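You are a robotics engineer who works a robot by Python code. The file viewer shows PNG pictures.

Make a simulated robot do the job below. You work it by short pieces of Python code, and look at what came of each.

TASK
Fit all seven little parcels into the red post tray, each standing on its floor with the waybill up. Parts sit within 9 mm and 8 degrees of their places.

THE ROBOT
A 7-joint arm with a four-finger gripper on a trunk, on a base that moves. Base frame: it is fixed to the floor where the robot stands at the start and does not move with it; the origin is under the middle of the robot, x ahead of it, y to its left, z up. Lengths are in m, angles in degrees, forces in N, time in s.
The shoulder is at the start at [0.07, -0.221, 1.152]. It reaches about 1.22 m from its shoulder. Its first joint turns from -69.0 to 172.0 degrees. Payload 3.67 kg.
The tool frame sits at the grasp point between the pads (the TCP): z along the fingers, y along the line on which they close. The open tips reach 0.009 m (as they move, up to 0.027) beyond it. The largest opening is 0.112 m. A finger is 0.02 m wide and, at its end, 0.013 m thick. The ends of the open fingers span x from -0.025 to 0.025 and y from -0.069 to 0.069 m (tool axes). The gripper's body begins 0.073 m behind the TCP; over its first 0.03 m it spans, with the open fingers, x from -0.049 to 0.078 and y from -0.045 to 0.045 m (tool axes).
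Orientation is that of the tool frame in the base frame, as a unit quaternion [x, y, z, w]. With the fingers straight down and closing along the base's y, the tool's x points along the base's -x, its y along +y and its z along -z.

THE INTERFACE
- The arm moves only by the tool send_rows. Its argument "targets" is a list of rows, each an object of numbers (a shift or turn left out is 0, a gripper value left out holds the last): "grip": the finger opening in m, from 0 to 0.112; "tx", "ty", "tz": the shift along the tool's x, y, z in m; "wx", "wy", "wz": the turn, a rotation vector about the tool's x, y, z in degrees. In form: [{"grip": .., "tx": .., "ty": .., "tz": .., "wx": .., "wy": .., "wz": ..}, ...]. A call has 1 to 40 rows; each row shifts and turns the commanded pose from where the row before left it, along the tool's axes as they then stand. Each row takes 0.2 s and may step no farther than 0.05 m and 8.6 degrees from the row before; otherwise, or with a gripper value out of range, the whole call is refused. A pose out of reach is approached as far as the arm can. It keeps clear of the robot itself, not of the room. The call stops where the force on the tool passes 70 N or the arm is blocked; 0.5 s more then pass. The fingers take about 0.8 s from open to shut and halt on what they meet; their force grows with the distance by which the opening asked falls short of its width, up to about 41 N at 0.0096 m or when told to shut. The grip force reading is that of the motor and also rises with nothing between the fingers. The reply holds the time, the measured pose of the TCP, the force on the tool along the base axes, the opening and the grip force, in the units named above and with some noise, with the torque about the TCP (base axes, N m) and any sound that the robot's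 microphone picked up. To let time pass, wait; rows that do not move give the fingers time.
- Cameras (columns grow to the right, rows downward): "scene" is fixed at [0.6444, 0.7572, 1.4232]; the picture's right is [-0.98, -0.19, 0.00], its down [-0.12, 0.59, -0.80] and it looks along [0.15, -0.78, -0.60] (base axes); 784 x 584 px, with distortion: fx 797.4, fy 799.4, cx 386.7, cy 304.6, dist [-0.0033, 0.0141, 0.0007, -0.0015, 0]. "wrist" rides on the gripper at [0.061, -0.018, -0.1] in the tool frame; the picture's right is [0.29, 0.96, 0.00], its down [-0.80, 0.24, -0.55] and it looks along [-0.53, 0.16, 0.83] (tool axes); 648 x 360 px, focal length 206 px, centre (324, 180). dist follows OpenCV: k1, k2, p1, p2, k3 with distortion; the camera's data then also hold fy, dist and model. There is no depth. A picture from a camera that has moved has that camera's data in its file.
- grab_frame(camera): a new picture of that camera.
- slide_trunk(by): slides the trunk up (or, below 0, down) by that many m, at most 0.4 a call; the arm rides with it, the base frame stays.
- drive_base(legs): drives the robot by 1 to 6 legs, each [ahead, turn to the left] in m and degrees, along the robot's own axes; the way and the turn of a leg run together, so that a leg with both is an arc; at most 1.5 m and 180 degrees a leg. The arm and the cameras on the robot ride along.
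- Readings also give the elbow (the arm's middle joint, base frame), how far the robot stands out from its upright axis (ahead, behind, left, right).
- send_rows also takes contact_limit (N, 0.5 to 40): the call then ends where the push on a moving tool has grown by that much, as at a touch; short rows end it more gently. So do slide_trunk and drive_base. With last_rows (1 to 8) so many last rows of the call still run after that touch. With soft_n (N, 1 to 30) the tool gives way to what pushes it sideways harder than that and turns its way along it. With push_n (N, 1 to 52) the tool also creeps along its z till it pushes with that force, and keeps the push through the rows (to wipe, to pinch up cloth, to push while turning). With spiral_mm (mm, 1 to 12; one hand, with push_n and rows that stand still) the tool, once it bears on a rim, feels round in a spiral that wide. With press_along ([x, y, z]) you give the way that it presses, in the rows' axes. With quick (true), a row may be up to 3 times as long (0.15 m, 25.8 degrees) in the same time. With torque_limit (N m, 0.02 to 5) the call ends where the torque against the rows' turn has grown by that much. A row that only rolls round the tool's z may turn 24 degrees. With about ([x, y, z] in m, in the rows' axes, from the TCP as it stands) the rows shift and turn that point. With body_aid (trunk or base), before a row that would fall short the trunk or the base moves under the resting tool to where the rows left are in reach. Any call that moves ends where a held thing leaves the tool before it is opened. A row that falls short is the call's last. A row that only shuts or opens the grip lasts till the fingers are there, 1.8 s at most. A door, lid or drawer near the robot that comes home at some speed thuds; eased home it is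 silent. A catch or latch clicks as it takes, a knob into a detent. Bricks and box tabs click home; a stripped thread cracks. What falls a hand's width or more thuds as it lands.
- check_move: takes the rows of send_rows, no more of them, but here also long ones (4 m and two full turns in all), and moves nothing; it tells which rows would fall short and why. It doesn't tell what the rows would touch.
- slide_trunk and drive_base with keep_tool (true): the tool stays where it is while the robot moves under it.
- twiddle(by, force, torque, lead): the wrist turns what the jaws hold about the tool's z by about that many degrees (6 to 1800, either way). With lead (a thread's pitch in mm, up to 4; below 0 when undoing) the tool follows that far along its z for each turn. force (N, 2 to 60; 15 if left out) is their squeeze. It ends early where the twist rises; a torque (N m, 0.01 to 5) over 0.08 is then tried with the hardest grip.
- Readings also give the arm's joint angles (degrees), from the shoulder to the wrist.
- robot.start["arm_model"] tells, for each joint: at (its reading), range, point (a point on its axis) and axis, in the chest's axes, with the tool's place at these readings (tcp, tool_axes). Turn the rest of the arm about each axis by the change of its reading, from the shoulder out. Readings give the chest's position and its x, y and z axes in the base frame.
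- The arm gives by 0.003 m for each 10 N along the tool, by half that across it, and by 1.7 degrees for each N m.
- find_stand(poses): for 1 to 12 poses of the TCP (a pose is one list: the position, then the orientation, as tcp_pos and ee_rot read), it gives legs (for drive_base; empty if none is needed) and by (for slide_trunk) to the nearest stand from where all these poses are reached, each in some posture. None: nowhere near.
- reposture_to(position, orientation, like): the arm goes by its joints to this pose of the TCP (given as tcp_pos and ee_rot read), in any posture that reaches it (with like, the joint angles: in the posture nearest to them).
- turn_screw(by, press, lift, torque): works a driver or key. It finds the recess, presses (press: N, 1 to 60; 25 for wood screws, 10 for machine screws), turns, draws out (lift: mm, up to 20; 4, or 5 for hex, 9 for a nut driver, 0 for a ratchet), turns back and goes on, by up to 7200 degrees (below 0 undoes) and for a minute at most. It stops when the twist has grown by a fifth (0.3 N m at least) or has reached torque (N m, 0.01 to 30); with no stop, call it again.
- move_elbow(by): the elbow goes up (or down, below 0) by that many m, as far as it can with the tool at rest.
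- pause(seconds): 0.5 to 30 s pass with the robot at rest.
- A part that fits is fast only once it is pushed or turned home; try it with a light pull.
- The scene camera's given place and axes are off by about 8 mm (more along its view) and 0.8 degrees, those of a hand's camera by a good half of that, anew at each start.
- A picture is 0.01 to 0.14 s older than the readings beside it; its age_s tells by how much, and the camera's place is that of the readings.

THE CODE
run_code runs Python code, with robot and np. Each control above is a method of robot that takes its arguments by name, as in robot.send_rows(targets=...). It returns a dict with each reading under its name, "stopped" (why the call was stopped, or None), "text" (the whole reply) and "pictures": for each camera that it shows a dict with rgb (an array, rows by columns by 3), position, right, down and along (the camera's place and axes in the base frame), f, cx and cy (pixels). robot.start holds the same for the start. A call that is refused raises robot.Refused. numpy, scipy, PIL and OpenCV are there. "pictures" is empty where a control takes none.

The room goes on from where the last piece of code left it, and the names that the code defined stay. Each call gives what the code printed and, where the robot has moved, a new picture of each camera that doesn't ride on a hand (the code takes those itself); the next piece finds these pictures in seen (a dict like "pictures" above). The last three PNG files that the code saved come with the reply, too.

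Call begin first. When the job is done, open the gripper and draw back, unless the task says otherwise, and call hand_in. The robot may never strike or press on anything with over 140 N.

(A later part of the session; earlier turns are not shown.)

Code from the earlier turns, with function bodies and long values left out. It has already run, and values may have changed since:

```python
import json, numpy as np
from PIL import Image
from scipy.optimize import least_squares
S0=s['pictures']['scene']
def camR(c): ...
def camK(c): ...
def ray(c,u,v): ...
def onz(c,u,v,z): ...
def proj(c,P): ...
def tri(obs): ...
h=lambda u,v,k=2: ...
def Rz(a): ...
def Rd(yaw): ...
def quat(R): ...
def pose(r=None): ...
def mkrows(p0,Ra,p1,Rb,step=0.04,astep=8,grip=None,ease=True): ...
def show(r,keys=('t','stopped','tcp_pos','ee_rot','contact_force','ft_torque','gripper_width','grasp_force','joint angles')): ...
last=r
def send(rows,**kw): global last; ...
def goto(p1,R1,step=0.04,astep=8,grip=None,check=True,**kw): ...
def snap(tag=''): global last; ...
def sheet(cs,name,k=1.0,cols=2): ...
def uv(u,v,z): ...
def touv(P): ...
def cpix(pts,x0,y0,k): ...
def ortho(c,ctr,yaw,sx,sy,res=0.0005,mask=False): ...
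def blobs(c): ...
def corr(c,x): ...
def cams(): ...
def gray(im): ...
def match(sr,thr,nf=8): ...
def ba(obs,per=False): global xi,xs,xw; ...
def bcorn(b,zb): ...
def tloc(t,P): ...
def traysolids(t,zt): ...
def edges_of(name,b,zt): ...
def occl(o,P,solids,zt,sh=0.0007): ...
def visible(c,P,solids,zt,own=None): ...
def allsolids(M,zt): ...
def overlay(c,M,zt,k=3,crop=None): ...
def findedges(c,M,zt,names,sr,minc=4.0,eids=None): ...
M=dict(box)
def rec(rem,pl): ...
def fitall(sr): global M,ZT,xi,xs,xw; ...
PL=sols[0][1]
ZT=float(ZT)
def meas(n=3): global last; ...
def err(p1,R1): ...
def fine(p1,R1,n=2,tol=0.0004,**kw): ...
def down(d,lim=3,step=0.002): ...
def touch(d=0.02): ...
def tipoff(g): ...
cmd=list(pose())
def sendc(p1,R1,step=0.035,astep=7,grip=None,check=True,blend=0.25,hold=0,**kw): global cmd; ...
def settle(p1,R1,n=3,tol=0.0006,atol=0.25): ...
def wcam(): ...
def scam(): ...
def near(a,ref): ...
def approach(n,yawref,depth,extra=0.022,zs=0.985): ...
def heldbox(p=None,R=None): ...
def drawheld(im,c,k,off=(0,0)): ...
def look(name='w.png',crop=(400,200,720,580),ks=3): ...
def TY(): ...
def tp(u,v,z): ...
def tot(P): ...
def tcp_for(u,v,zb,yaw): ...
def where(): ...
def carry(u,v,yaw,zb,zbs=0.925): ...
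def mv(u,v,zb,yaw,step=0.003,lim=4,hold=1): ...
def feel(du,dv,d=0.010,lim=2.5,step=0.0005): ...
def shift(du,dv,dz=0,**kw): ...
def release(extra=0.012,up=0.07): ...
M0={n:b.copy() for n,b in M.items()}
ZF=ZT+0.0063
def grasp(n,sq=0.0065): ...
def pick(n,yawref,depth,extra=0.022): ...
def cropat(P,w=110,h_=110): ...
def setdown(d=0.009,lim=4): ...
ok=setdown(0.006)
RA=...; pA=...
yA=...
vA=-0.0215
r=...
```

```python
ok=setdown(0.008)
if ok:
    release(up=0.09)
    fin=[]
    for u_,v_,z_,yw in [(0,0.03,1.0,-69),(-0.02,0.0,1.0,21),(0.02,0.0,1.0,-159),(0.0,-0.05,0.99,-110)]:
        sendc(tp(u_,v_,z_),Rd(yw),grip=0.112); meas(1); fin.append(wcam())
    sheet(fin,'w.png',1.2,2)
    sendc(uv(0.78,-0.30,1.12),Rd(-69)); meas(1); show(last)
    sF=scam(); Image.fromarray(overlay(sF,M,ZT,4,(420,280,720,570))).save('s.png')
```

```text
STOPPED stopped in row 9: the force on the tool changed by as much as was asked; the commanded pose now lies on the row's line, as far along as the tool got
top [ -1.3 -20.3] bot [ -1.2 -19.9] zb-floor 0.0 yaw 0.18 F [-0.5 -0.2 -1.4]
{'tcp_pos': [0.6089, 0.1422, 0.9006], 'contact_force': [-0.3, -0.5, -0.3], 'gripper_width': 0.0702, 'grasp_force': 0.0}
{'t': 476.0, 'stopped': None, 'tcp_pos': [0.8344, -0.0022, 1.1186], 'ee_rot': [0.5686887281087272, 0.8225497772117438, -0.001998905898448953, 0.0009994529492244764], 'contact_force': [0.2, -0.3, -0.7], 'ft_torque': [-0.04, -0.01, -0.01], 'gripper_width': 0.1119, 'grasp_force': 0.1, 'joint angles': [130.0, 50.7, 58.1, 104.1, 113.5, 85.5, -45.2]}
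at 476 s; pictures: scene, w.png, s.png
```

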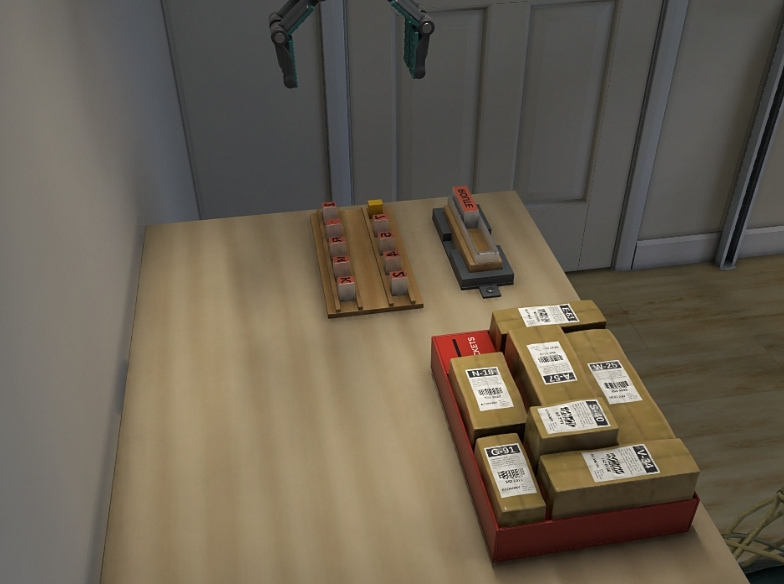

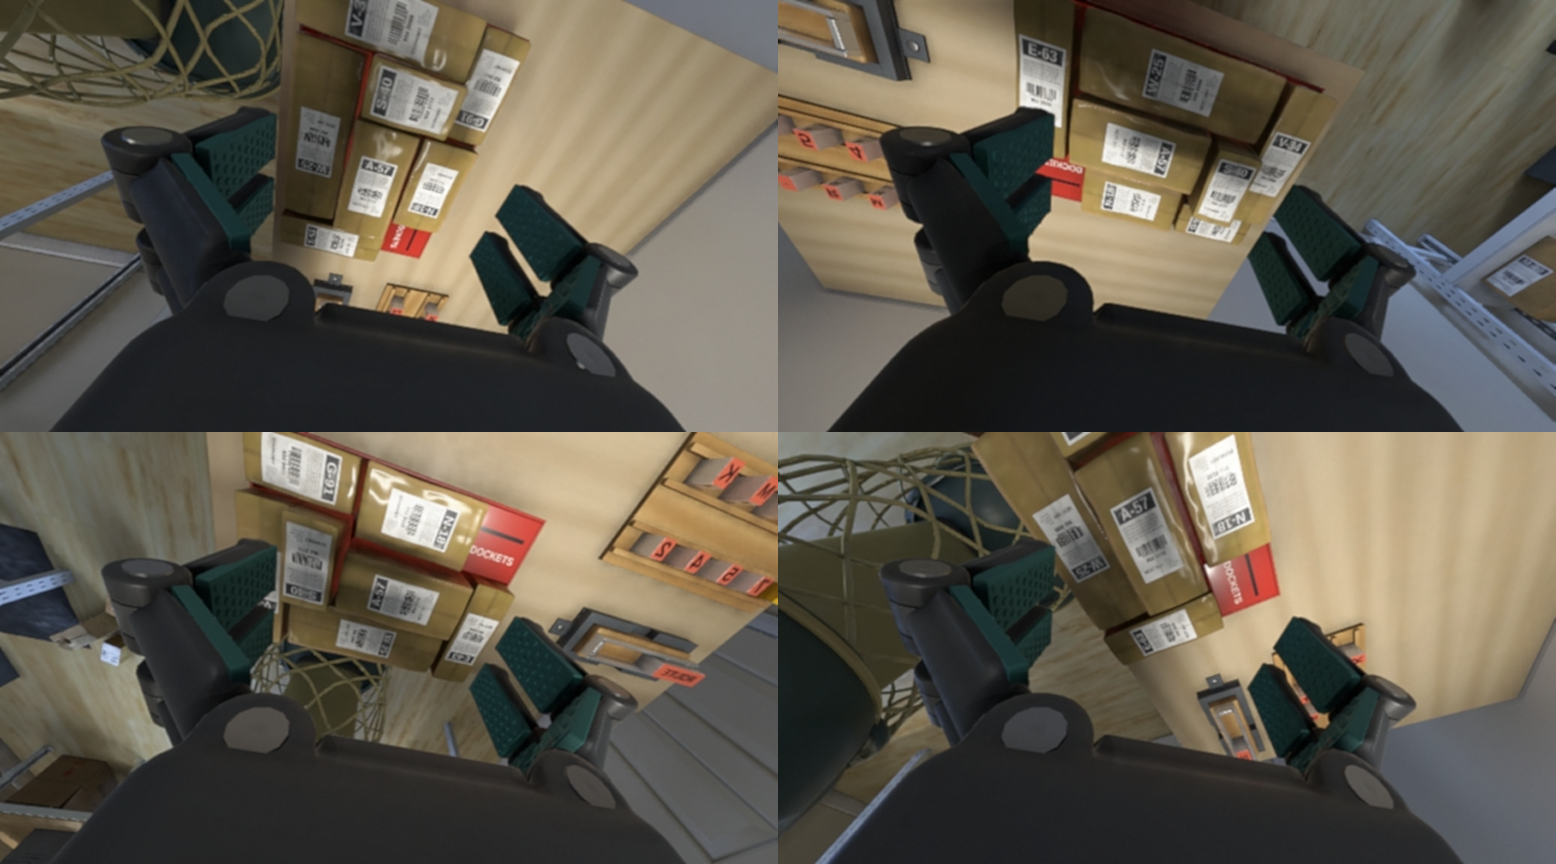

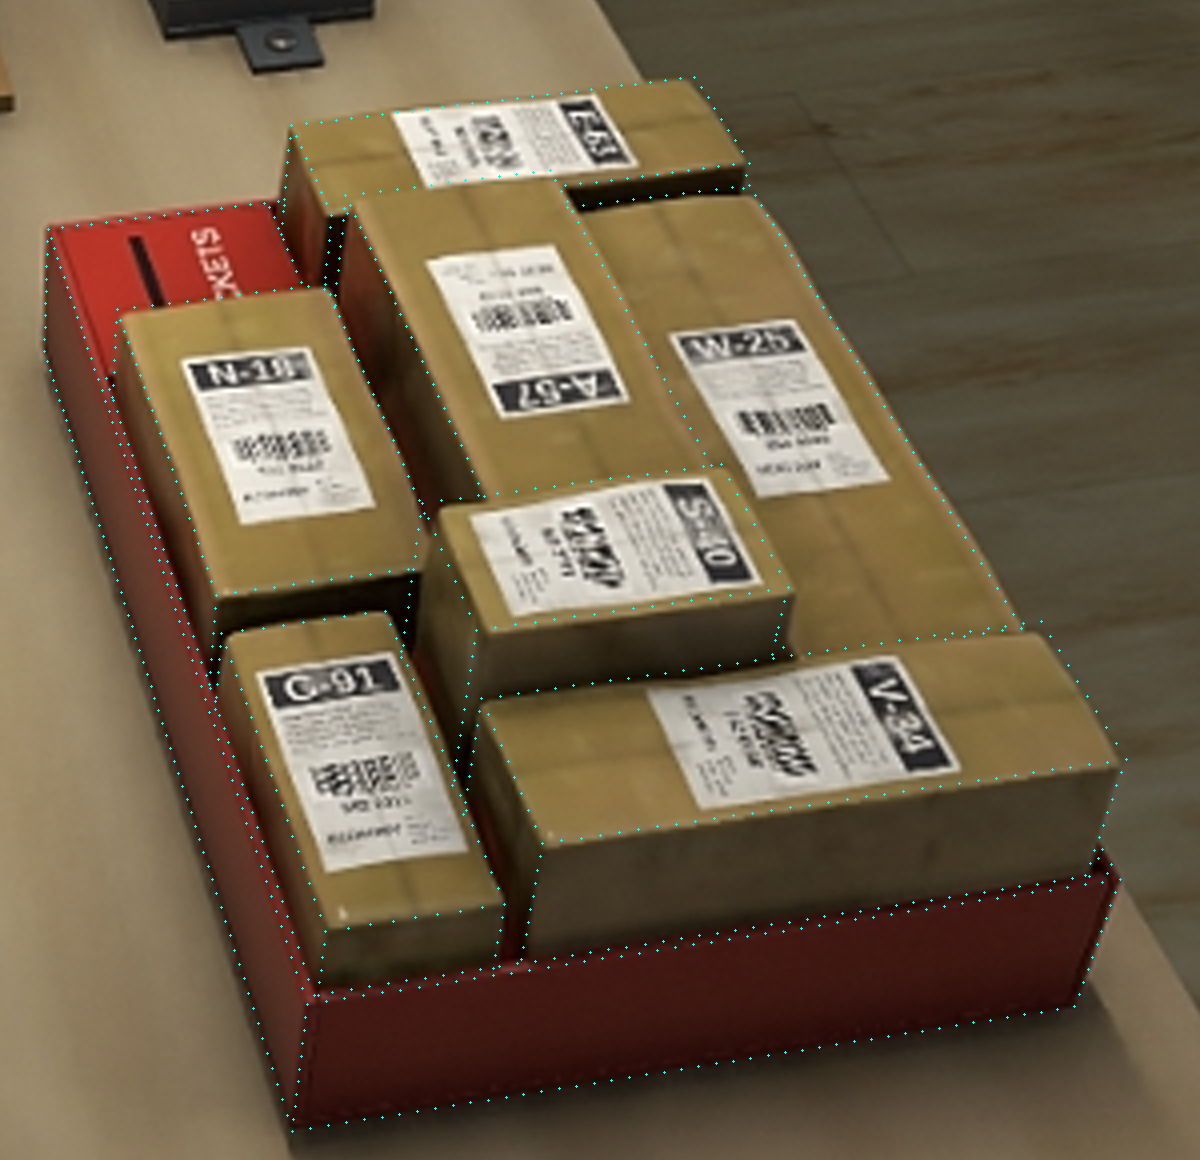

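```python
Cf=fin+[sF]
for n in 'GNEVWSA':
    for sr in (2.5,2):
        E=[findedges(c,M,ZT,[n],sr,eids=range(4)) for c in Cf]; b0=M[n].copy()
        def fun(x):
            b=b0.copy(); b[[0,1,2,5]]+=x; ED=edges_of(n,b,ZT); rr=[]
            for c,Ei in zip(Cf,E):
                if not Ei: continue
                ii=np.array([e[1] for e in Ei]); d=np.array([e[2:] for e in Ei])
                P=ED[ii,0]+d[:,:1]*(ED[ii,1]-ED[ii,0]); rr.append(((proj(c,P)-d[:,1:3])*d[:,3:5]).sum(1))
            return np.concatenate(rr)
        o=least_squares(fun,np.zeros(4),loss='soft_l1',f_scale=0.6,x_scale=0.001); M[n][[0,1,2,5]]+=o.x
    i,j,a,b_=PL[n]; nom=np.array([(i+a/2-6)*15,(j+b_/2-8.5)*15]); got=tot([*M[n][:2],0])[:2]*1000
    print(n,'off mm',(got-nom).round(1),'yaw',round((np.degrees(M[n][2])-TY()+45)%90-45,1),'bottom over floor mm',round((M[n][5]-(M0[n][5]-ZT)-ZF)*1000,1))
a=S0['rgb'][180:320,300:530]; b=sF['rgb'][180:320,300:530]
sheet([a,b],'cmp.png',3,2)
```

```text
G off mm [1.2 0.3] yaw 0.0 bottom over floor mm -0.9
N off mm [ 0.9 -1.9] yaw -0.2 bottom over floor mm -0.9
E off mm [0.5 0. ] yaw -0.5 bottom over floor mm -0.2
V off mm [0.9 0.5] yaw -0.4 bottom over floor mm -1.3
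W off mm [-0.2  0.3] yaw -0.2 bottom over floor mm 0.2
S off mm [0.6 2.7] yaw 0.2 bottom over floor mm -1.5
A off mm [-2.1  1.6] yaw -0.5 bottom over floor mm -0.1
at 476 s; pictures: cmp.png
```

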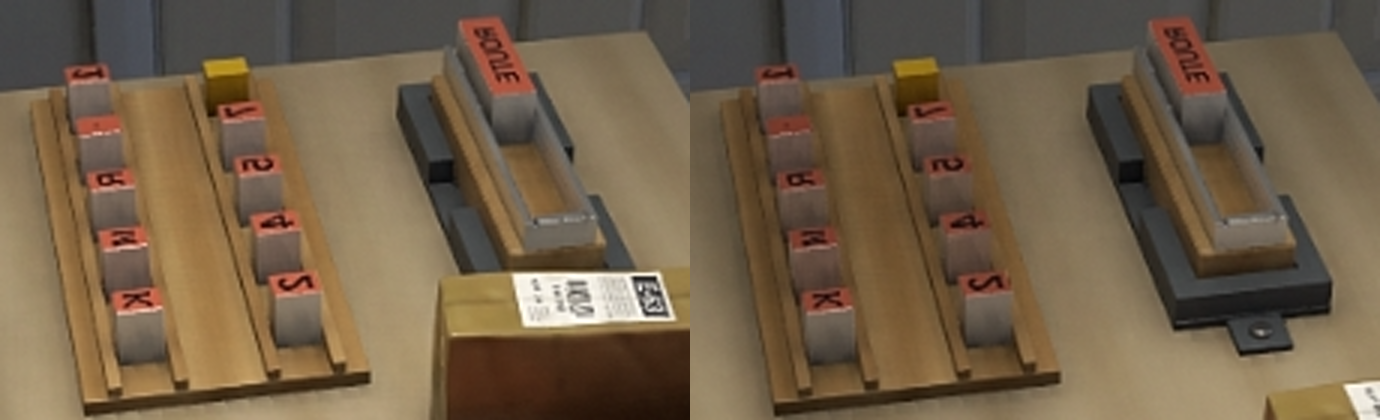

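Request:
hand_in()

```text
Handed in.
```

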